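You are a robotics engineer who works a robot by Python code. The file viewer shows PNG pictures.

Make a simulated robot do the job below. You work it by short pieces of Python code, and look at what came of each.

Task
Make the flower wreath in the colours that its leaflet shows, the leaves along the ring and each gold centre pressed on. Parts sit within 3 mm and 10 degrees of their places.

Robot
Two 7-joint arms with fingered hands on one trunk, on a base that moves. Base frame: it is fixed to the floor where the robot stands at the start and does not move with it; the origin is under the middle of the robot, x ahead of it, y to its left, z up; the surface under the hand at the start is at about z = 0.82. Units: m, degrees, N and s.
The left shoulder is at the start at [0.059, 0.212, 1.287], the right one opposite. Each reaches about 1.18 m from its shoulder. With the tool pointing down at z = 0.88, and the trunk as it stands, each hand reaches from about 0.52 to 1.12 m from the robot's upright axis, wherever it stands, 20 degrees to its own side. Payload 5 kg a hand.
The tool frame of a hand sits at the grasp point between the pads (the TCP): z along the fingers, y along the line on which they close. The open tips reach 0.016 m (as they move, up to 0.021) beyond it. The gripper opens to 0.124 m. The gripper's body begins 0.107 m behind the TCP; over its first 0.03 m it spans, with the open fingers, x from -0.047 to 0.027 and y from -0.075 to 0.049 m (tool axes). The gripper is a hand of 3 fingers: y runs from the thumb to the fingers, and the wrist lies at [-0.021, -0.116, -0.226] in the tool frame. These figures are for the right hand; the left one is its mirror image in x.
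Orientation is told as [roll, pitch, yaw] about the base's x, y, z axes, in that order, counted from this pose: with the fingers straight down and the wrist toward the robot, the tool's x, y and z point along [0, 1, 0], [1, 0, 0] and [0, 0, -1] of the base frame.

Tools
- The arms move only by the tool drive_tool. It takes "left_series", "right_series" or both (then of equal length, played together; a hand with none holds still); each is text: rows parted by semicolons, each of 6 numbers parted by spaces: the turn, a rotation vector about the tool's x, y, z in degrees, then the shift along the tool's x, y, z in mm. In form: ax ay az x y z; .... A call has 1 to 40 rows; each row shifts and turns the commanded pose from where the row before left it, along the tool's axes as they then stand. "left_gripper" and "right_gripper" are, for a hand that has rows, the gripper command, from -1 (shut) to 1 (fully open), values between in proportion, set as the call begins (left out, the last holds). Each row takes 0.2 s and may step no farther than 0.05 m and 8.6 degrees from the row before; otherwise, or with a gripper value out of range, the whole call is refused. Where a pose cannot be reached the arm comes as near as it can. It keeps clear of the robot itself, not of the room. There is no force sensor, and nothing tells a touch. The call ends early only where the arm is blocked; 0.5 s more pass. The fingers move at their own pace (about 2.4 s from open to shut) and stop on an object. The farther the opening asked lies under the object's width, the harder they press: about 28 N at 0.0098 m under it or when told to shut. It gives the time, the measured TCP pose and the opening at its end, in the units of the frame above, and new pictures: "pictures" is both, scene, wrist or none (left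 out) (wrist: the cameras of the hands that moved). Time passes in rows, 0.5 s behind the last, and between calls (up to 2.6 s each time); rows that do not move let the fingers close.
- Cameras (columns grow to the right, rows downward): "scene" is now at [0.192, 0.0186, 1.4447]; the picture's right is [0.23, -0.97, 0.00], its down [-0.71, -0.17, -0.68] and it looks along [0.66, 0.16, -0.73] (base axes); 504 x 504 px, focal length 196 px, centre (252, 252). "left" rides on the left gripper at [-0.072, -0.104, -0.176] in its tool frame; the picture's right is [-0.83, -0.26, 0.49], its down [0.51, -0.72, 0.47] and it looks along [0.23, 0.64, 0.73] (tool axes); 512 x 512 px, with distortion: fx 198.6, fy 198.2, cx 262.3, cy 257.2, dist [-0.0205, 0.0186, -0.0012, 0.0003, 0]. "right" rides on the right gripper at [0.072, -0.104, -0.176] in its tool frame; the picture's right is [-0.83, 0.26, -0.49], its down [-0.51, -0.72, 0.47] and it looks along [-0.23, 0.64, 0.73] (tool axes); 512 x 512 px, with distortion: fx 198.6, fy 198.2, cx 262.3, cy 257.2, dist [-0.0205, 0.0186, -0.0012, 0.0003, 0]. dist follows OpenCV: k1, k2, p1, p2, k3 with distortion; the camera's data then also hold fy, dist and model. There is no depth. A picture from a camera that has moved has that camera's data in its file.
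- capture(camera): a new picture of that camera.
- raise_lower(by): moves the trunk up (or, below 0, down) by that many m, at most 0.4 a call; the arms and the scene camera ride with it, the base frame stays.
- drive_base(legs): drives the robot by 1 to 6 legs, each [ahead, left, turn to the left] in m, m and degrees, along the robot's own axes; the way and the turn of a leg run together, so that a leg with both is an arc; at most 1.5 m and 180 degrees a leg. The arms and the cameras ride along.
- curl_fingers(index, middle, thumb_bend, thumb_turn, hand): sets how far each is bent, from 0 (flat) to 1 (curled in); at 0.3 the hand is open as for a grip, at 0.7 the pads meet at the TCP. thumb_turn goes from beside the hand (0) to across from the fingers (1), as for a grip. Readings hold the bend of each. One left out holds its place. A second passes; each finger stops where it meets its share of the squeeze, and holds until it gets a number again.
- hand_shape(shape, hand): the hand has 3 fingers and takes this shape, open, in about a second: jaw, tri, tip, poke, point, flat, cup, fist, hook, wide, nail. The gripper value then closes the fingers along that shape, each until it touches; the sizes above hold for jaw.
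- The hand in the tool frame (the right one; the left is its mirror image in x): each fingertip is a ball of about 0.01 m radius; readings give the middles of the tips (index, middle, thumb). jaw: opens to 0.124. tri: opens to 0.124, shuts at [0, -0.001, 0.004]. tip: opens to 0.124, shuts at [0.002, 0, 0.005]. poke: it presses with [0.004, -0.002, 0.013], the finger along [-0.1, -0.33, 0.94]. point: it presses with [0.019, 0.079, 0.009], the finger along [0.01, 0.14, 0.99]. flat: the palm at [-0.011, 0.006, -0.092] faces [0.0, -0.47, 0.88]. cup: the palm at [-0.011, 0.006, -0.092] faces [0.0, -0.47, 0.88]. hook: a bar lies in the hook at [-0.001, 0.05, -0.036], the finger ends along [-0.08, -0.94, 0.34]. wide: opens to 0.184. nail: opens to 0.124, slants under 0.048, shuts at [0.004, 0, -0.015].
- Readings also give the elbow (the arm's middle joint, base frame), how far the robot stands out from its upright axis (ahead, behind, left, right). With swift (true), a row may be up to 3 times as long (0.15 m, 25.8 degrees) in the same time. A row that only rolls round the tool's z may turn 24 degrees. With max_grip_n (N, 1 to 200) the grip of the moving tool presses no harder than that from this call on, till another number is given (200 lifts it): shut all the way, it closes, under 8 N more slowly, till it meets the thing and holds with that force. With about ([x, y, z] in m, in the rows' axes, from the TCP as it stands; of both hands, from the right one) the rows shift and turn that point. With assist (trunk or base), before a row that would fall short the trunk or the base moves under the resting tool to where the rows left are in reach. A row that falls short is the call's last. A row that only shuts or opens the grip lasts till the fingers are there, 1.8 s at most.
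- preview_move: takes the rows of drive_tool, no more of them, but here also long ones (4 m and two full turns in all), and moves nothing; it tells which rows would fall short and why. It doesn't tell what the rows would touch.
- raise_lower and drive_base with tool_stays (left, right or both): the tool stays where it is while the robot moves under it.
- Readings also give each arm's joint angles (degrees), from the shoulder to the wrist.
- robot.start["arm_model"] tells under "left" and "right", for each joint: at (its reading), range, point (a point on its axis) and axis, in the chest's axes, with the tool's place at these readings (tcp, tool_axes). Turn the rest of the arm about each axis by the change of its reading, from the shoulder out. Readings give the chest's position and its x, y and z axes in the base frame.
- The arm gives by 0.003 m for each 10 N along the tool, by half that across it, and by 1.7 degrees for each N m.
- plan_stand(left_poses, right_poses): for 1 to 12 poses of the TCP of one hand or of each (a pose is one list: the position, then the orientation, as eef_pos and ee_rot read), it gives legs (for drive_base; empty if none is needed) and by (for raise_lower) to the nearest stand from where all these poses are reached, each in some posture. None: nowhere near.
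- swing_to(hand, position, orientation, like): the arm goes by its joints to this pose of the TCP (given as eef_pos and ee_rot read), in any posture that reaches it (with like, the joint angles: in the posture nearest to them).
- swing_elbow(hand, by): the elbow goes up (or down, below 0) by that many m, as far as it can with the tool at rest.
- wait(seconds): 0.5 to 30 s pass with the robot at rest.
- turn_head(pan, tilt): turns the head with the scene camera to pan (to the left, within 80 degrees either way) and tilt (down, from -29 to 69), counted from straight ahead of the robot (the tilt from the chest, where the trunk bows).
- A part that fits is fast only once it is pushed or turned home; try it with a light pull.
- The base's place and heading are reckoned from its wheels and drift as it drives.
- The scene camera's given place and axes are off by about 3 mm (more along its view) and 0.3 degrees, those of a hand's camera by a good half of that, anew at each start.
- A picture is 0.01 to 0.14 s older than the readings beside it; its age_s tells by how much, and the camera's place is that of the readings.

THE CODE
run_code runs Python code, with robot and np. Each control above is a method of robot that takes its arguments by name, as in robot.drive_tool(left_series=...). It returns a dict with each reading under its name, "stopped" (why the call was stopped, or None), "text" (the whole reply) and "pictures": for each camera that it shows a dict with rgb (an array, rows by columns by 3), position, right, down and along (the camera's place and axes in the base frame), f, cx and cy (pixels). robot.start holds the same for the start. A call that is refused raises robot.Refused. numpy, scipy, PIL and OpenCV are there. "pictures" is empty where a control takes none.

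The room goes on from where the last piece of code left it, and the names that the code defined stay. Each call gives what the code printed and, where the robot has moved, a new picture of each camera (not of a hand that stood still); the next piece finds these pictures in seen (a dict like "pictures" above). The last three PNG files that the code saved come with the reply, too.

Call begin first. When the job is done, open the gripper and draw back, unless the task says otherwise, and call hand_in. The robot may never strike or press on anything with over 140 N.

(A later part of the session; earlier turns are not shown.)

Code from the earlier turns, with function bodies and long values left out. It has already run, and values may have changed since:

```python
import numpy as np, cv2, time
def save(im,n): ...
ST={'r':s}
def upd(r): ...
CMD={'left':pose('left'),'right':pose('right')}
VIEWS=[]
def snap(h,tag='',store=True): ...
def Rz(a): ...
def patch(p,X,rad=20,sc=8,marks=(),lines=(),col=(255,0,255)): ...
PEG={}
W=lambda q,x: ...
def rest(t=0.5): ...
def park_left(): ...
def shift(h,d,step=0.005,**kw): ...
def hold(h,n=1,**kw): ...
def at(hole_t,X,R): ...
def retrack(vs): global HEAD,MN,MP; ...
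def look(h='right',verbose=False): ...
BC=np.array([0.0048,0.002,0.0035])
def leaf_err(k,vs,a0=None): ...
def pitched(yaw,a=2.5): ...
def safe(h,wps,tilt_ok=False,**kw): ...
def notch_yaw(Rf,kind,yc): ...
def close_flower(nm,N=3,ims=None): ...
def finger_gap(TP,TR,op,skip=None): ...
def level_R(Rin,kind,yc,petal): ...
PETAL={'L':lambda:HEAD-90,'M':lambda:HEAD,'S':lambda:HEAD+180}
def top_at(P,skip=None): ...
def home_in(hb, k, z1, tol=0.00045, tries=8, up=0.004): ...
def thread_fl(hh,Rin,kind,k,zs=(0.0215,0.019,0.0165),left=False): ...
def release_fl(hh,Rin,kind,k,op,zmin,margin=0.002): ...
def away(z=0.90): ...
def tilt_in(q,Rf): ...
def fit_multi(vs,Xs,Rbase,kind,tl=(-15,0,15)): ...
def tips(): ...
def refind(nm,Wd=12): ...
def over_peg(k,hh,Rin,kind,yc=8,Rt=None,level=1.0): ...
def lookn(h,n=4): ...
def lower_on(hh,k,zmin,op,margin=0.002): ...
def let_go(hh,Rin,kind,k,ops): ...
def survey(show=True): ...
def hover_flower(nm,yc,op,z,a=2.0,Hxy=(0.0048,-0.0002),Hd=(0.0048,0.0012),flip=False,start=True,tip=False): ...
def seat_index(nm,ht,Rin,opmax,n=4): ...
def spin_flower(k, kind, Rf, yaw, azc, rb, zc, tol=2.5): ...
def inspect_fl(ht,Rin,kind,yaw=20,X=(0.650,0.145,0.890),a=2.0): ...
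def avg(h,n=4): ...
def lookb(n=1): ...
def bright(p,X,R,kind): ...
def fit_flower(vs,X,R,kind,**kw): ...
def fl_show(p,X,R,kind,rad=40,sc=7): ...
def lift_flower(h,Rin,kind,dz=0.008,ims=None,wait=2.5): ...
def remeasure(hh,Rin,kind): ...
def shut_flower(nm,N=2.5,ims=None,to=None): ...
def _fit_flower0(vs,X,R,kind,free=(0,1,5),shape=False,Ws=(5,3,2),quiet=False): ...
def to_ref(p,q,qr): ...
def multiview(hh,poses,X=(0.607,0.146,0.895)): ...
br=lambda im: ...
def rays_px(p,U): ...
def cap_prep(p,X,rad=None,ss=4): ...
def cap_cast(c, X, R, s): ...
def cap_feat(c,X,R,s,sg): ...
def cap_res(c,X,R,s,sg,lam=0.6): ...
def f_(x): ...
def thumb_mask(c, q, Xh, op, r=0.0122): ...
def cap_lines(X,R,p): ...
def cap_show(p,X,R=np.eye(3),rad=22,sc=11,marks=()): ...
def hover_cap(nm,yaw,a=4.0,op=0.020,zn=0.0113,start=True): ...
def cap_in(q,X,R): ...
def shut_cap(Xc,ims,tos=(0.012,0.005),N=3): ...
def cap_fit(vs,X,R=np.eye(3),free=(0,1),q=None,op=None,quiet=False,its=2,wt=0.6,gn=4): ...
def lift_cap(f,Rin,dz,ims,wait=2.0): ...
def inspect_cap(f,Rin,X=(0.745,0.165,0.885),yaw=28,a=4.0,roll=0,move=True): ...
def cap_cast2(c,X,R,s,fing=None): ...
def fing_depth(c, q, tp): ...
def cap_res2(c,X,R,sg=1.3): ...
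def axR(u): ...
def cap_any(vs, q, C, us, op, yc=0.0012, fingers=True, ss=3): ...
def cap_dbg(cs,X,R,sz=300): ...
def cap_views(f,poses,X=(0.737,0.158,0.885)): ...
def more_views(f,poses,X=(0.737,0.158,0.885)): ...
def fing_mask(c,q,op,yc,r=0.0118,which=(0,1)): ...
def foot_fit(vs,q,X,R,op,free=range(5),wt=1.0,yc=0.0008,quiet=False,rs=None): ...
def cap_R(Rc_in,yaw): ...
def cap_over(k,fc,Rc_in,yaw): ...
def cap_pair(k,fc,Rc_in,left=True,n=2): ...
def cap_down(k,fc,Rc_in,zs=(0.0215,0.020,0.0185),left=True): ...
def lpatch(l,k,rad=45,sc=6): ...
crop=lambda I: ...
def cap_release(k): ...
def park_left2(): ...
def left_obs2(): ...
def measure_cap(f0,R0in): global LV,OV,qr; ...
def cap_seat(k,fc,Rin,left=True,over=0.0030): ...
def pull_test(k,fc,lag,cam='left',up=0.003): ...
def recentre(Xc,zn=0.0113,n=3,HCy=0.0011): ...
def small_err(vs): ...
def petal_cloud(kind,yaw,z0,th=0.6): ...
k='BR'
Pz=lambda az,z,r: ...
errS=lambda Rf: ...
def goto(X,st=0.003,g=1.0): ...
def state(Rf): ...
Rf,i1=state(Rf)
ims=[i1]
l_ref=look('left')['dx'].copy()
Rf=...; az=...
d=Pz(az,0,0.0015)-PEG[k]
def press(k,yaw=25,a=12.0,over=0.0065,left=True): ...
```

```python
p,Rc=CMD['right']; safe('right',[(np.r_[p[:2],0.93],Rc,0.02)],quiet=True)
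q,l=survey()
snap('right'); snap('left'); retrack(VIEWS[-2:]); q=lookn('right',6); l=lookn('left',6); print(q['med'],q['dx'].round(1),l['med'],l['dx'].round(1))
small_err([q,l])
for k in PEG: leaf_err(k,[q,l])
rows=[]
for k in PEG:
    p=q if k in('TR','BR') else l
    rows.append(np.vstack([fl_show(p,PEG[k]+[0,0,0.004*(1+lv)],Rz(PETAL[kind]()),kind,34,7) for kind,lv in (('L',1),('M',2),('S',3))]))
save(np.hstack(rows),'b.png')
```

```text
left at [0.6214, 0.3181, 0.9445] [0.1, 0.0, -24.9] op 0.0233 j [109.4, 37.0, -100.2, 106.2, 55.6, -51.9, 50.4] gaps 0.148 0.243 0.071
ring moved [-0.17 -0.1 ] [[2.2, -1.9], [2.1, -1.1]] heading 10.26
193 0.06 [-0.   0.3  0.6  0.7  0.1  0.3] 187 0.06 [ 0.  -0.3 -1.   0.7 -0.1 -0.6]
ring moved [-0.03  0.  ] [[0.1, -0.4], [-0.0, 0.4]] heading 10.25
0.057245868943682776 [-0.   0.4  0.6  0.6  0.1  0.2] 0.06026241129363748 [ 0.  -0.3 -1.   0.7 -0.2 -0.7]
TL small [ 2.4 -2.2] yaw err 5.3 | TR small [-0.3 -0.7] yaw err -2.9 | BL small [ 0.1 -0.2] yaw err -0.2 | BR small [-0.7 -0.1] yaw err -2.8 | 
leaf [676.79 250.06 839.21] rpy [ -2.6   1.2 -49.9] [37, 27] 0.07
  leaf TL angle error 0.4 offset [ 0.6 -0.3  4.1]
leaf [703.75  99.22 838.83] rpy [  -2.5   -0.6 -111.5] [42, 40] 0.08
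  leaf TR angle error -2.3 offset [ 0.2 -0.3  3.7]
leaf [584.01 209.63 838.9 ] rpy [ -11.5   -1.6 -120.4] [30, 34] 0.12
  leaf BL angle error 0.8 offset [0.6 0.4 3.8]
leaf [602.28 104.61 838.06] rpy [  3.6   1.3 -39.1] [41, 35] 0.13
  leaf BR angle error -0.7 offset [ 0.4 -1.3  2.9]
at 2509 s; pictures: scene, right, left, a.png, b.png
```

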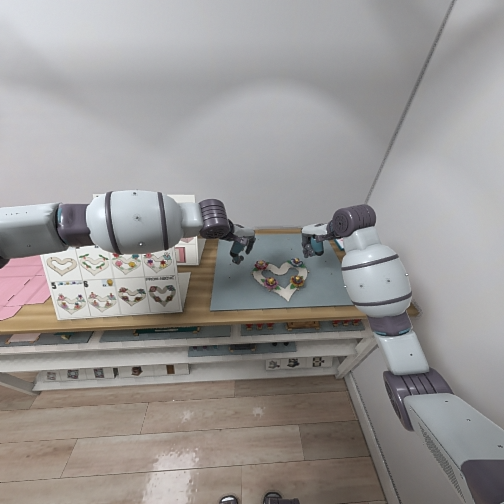

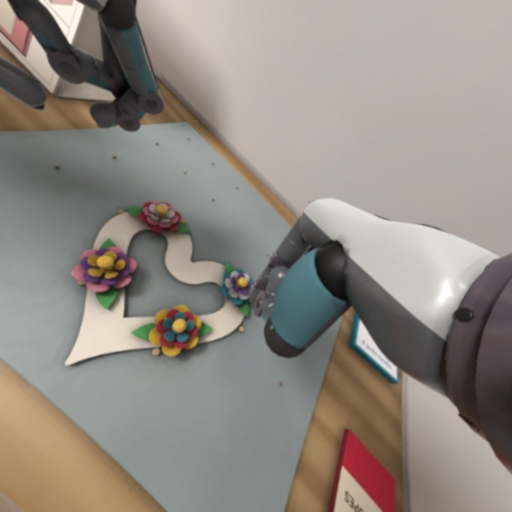

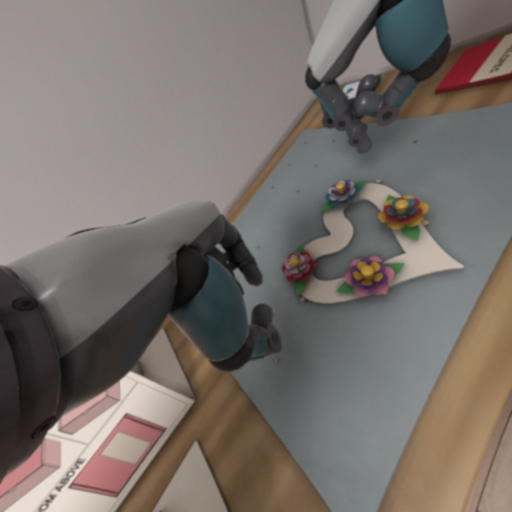

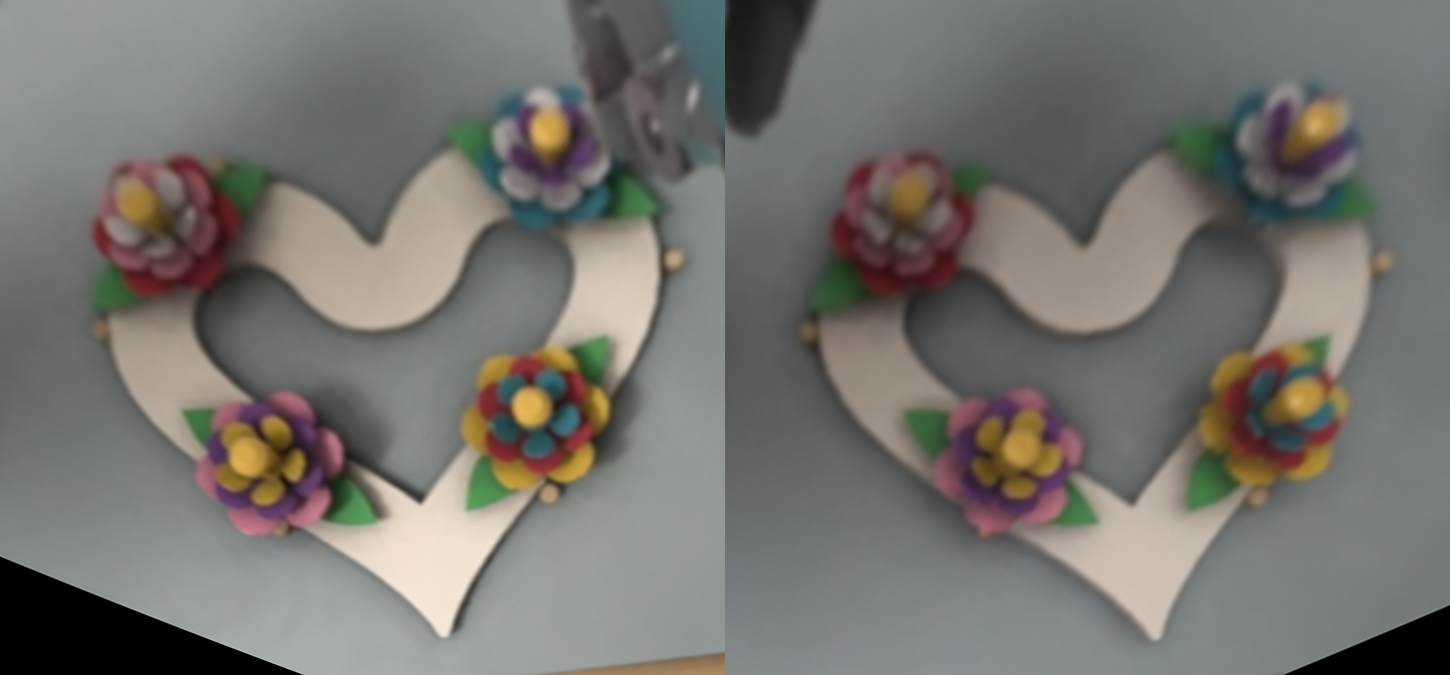

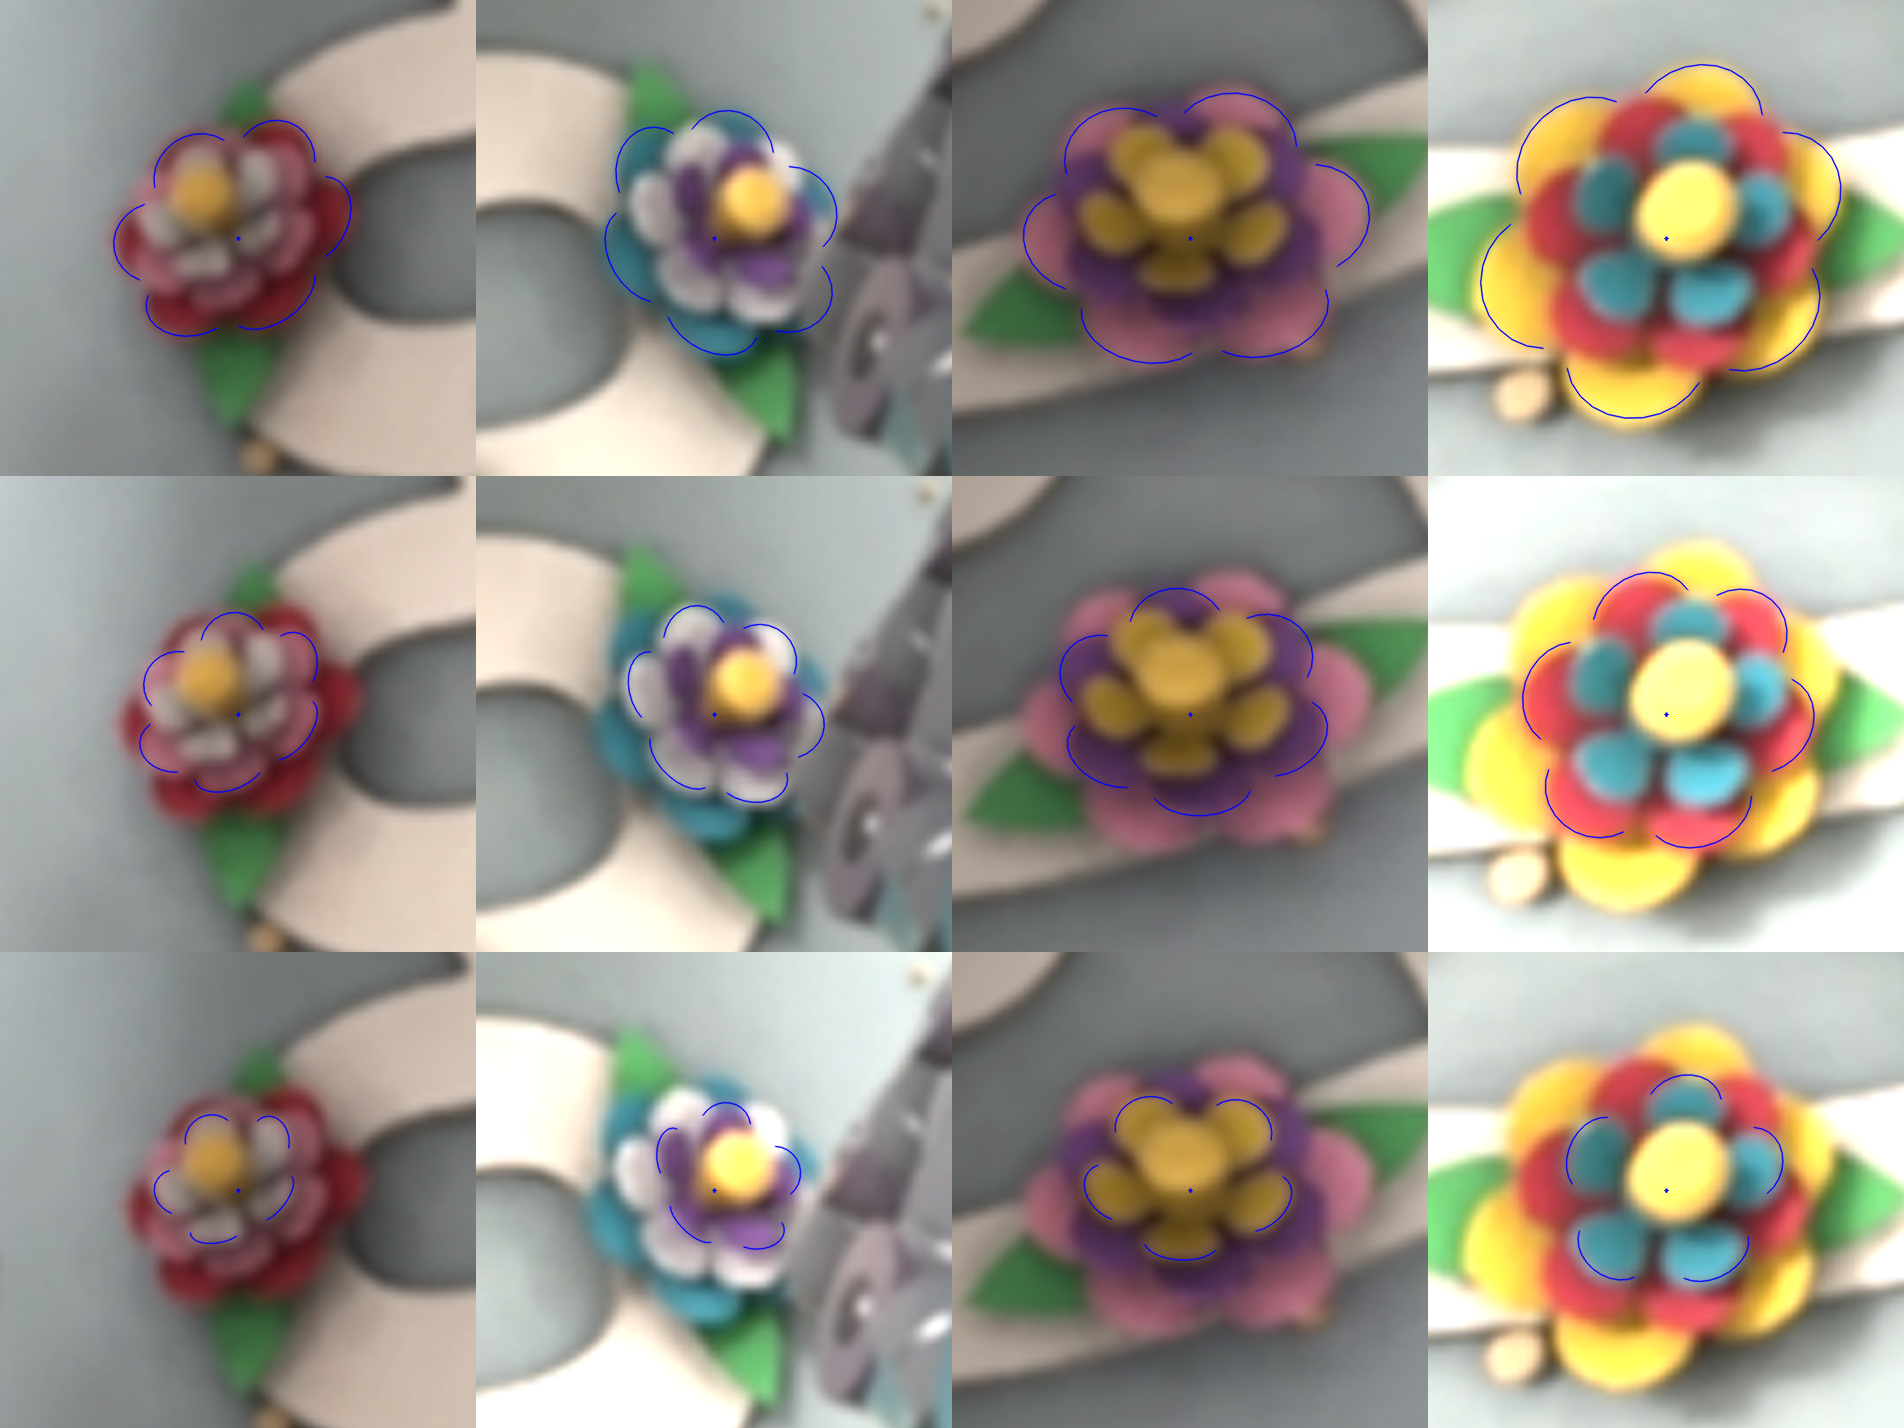

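```python
park_left()
safe('right',[([0.70,0.15,0.93],[0,0,35],0.04),([0.775,0.27,0.915],[0,0,38],0.03)],quiet=True); rest(0.8)
q=lookn('right',6); print(q['n'],round(q['med'],2),q['dx'].round(1))
k='TL'; Xs=PEG[k]+[0,0,0.016]
Xo,Ro=fit_flower([q],Xs,Rz(PETAL['S']()),'S',free=(0,1,5),Ws=(4,3,2)); print('offset',((Xo-Xs)*1000).round(1),'yaw err',round(errS(Ro),1))
save(np.hstack([fl_show(q,PEG[k]+[0,0,0.004*(1+lv)],Rz(PETAL[kind]()),kind,62,5) for kind,lv in (('L',1),('M',2),('S',3))]),'b.png')
```

```text
left at [0.4601, 0.4983, 1.1703] [0.2, -0.2, -0.1] op 0.0233 j [127.5, 64.5, -89.8, 132.9, 70.7, -78.2, 63.8] gaps 0.15 0.471 0.129
84 0.09 [-0.2 -1.1  0.1 -0.3  0.2  1. ]
flower [676.6  250.57 851.14] rpy [   0.     0.  -171.8] [55] 0.12 edge [0.12]
offset [0.4 0.3 0. ] yaw err -2.0
at 2521 s; pictures: scene, right, left, b.png
```

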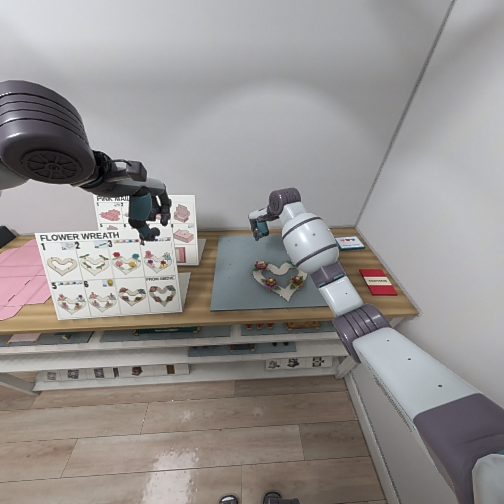

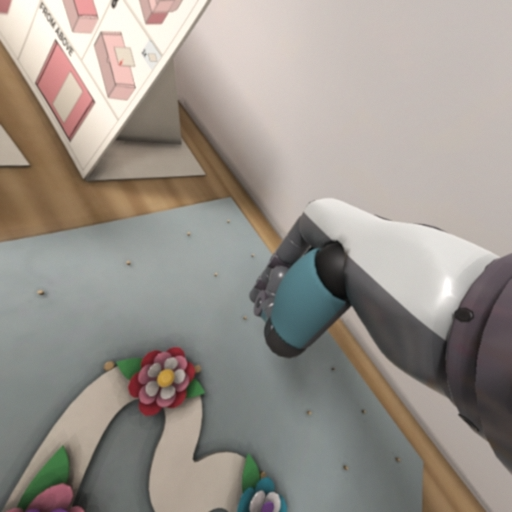

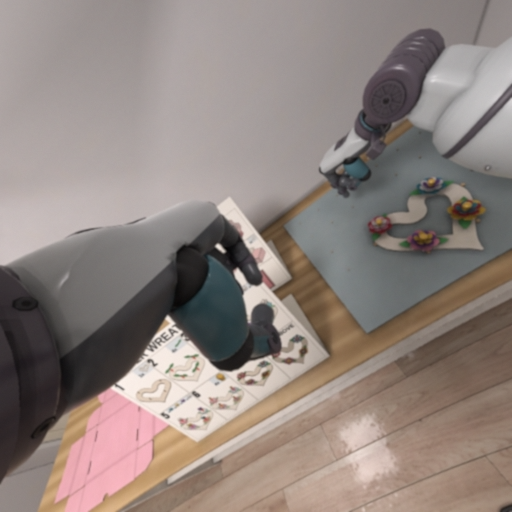

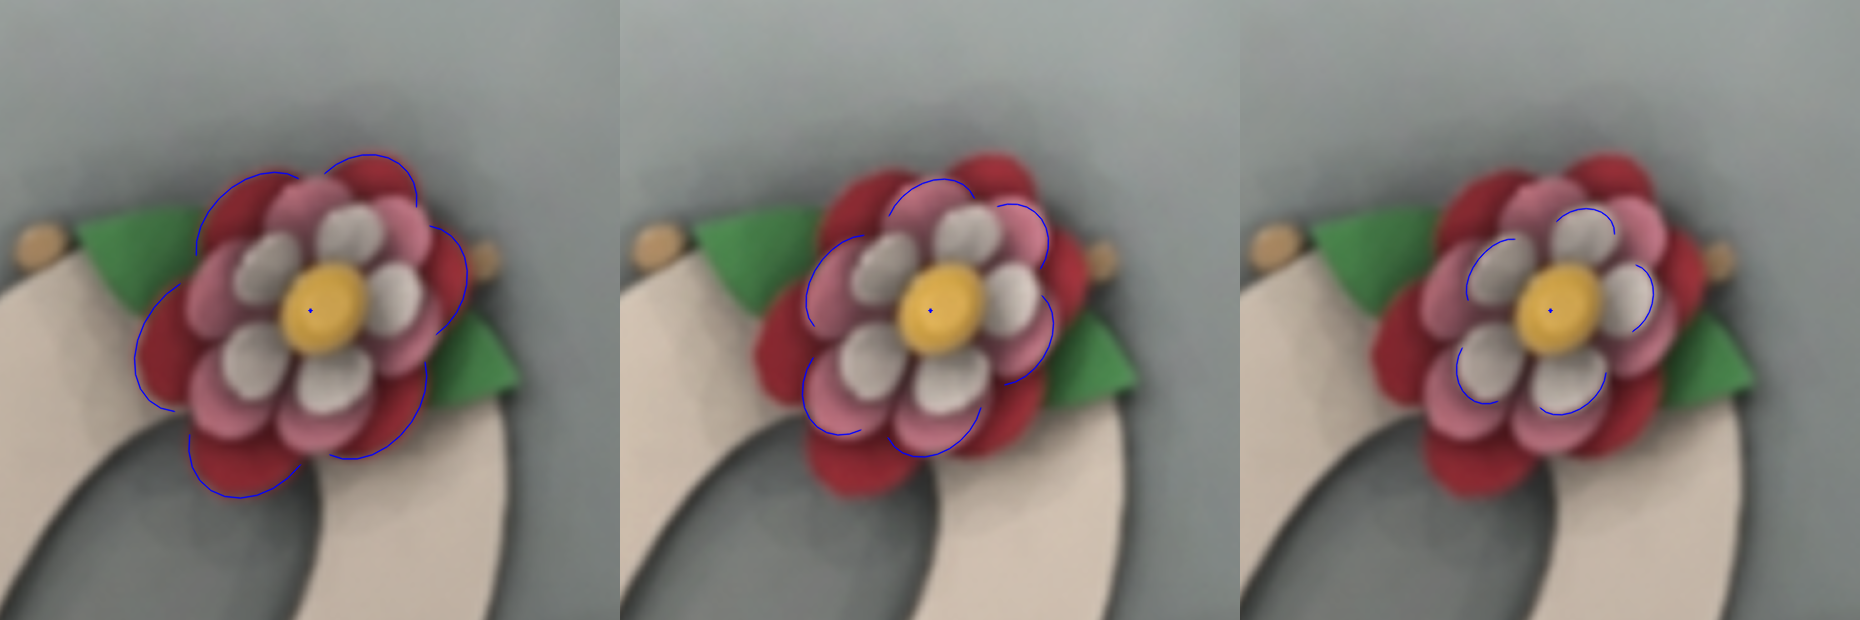

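```python
safe('right',[([0.74,0.18,1.00],[0,0,25],0.04),([0.56,0.0,1.06],[0,0,10],0.04),([0.50,-0.06,1.08],[0,0,10],0.04)])
for h_ in ('right','left'):
    upd(robot.hand_shape(shape='jaw',hand=h_)); hold(h_,1,**{h_+'_gripper':1.0})
rest(3.0); print(ST['r']['right_opening'],ST['r']['left_opening'],ST['r']['right_eef_pos'],ST['r']['left_eef_pos'])
S=np.mean([robot.capture(camera='scene')['pictures']['scene']['rgb'].astype(float) for i in range(5)],0)
save(cv2.resize(np.clip(S[185:330,20:410],0,255).astype(np.uint8),None,fx=5,fy=5,interpolation=cv2.INTER_CUBIC),'a.png')
Lf=np.mean([robot.capture(camera='left')['pictures']['left']['rgb'].astype(float) for i in range(4)],0)
save(cv2.resize(np.clip(Lf[150:460,100:512]*1.2,0,255).astype(np.uint8),None,fx=3.5,fy=3.5,interpolation=cv2.INTER_CUBIC),'b.png')
```

```text
tuck 0.06 -> 0.196
tuck 0.045 -> 0.054
right at [0.5024, -0.0589, 1.0807] [0.1, 0.1, 9.9] op 0.0001 j [43.8, 34.5, 11.6, 133.3, 42.6, -114.8, 15.8] gaps 0.054 0.232 0.52
0.1172 0.1144 [0.5025, -0.057, 1.0812] [0.4618, 0.4971, 1.1714]
at 2543 s; pictures: scene, right, left, a.png, b.png
```

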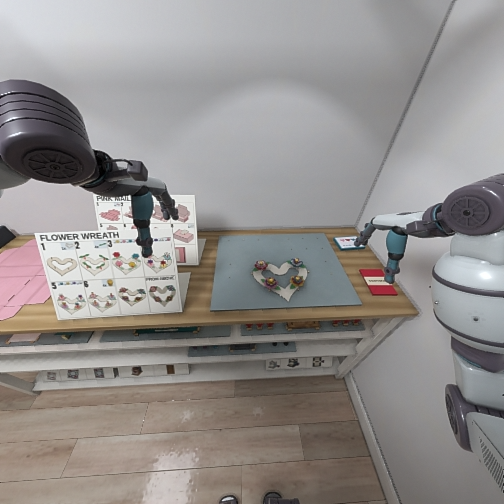

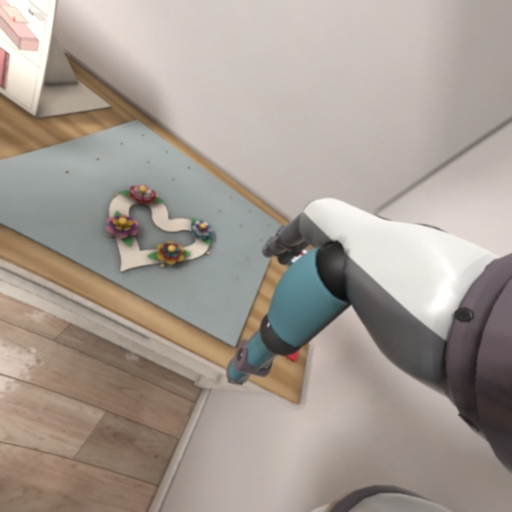

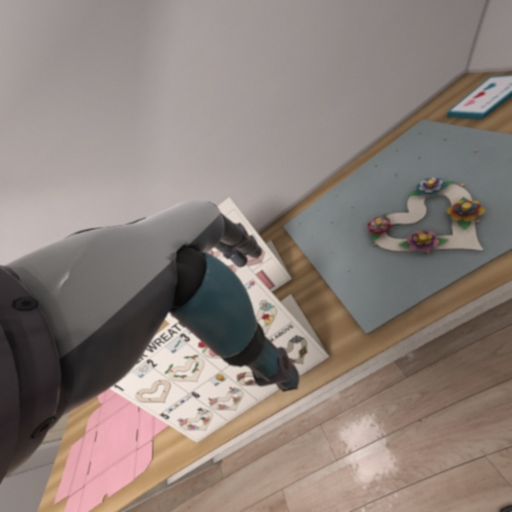

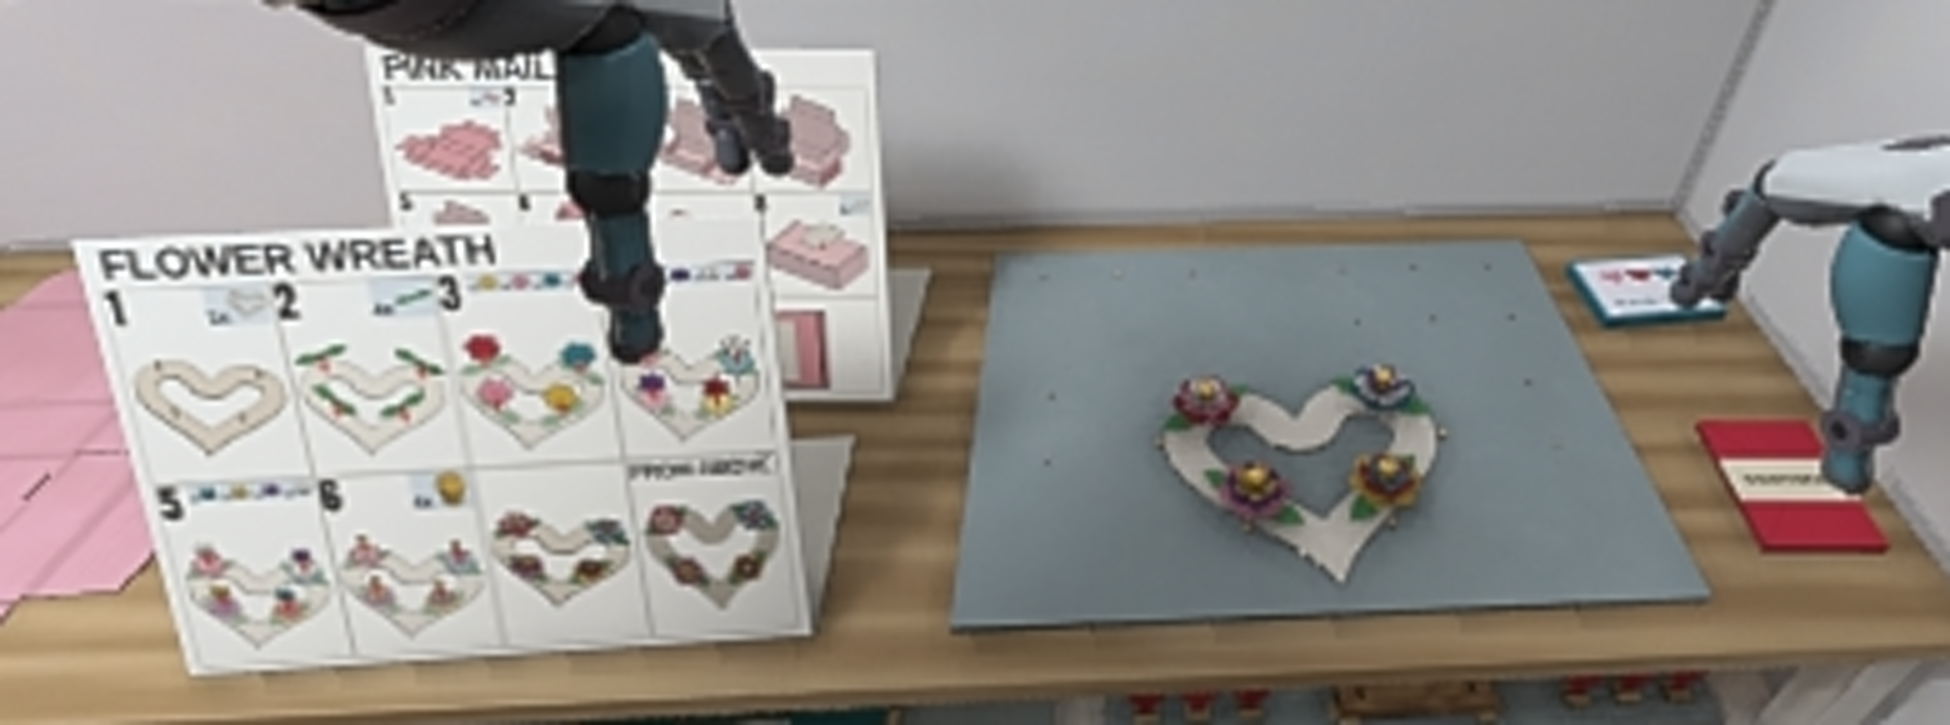

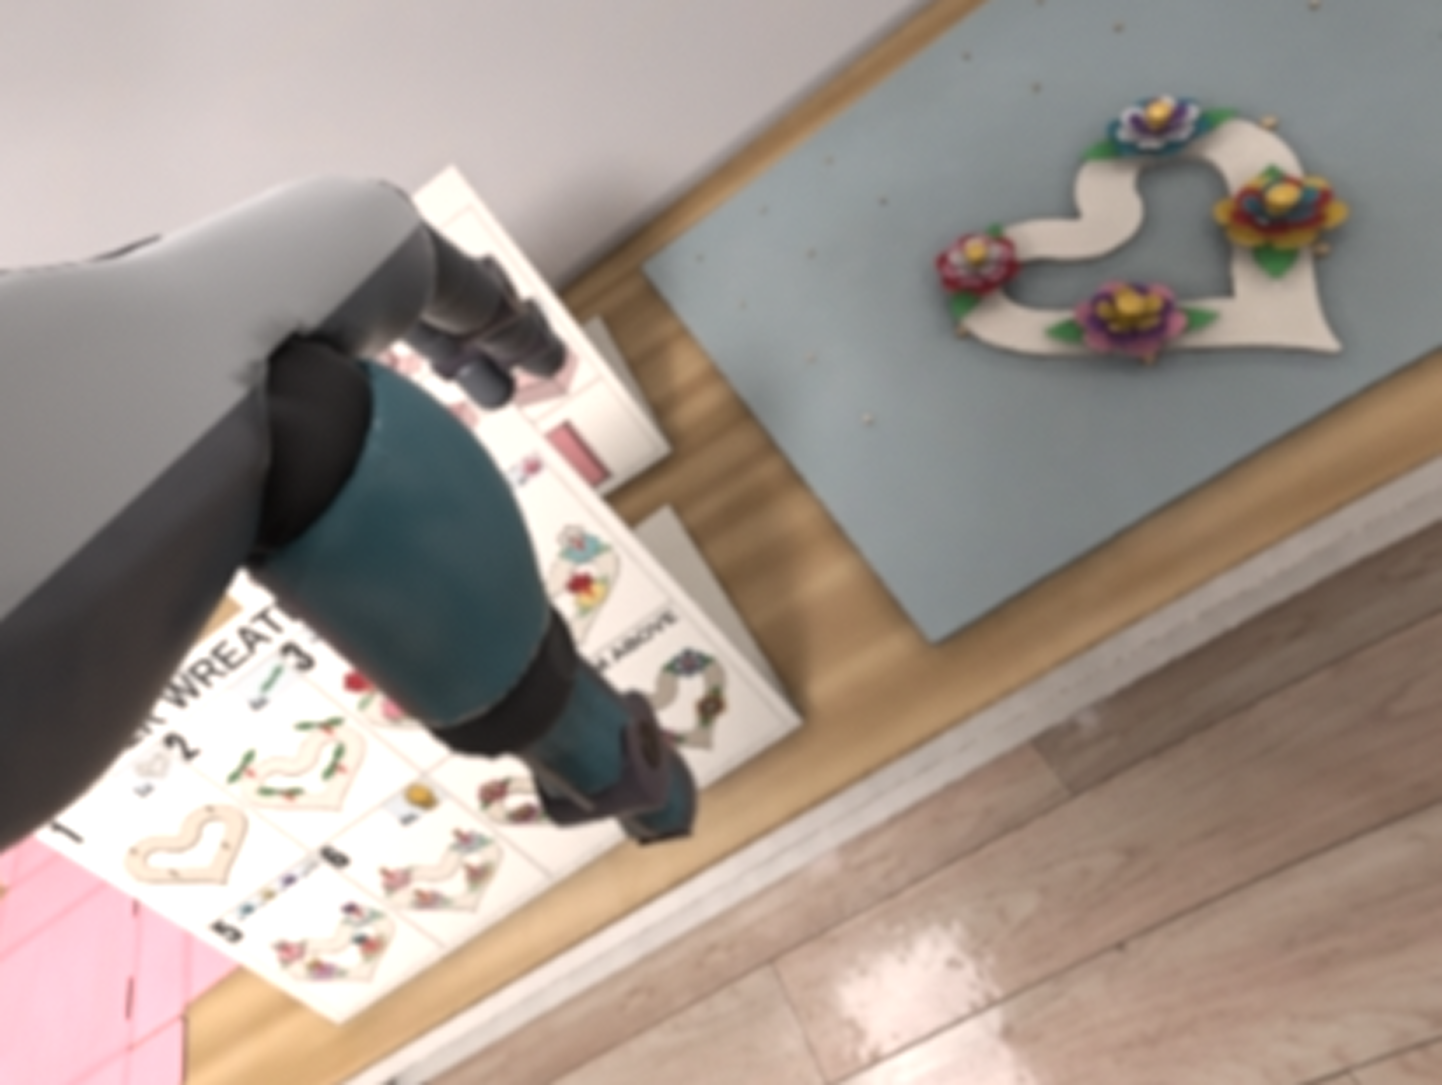

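Request:
hand_in()

```text
Handed in.
```

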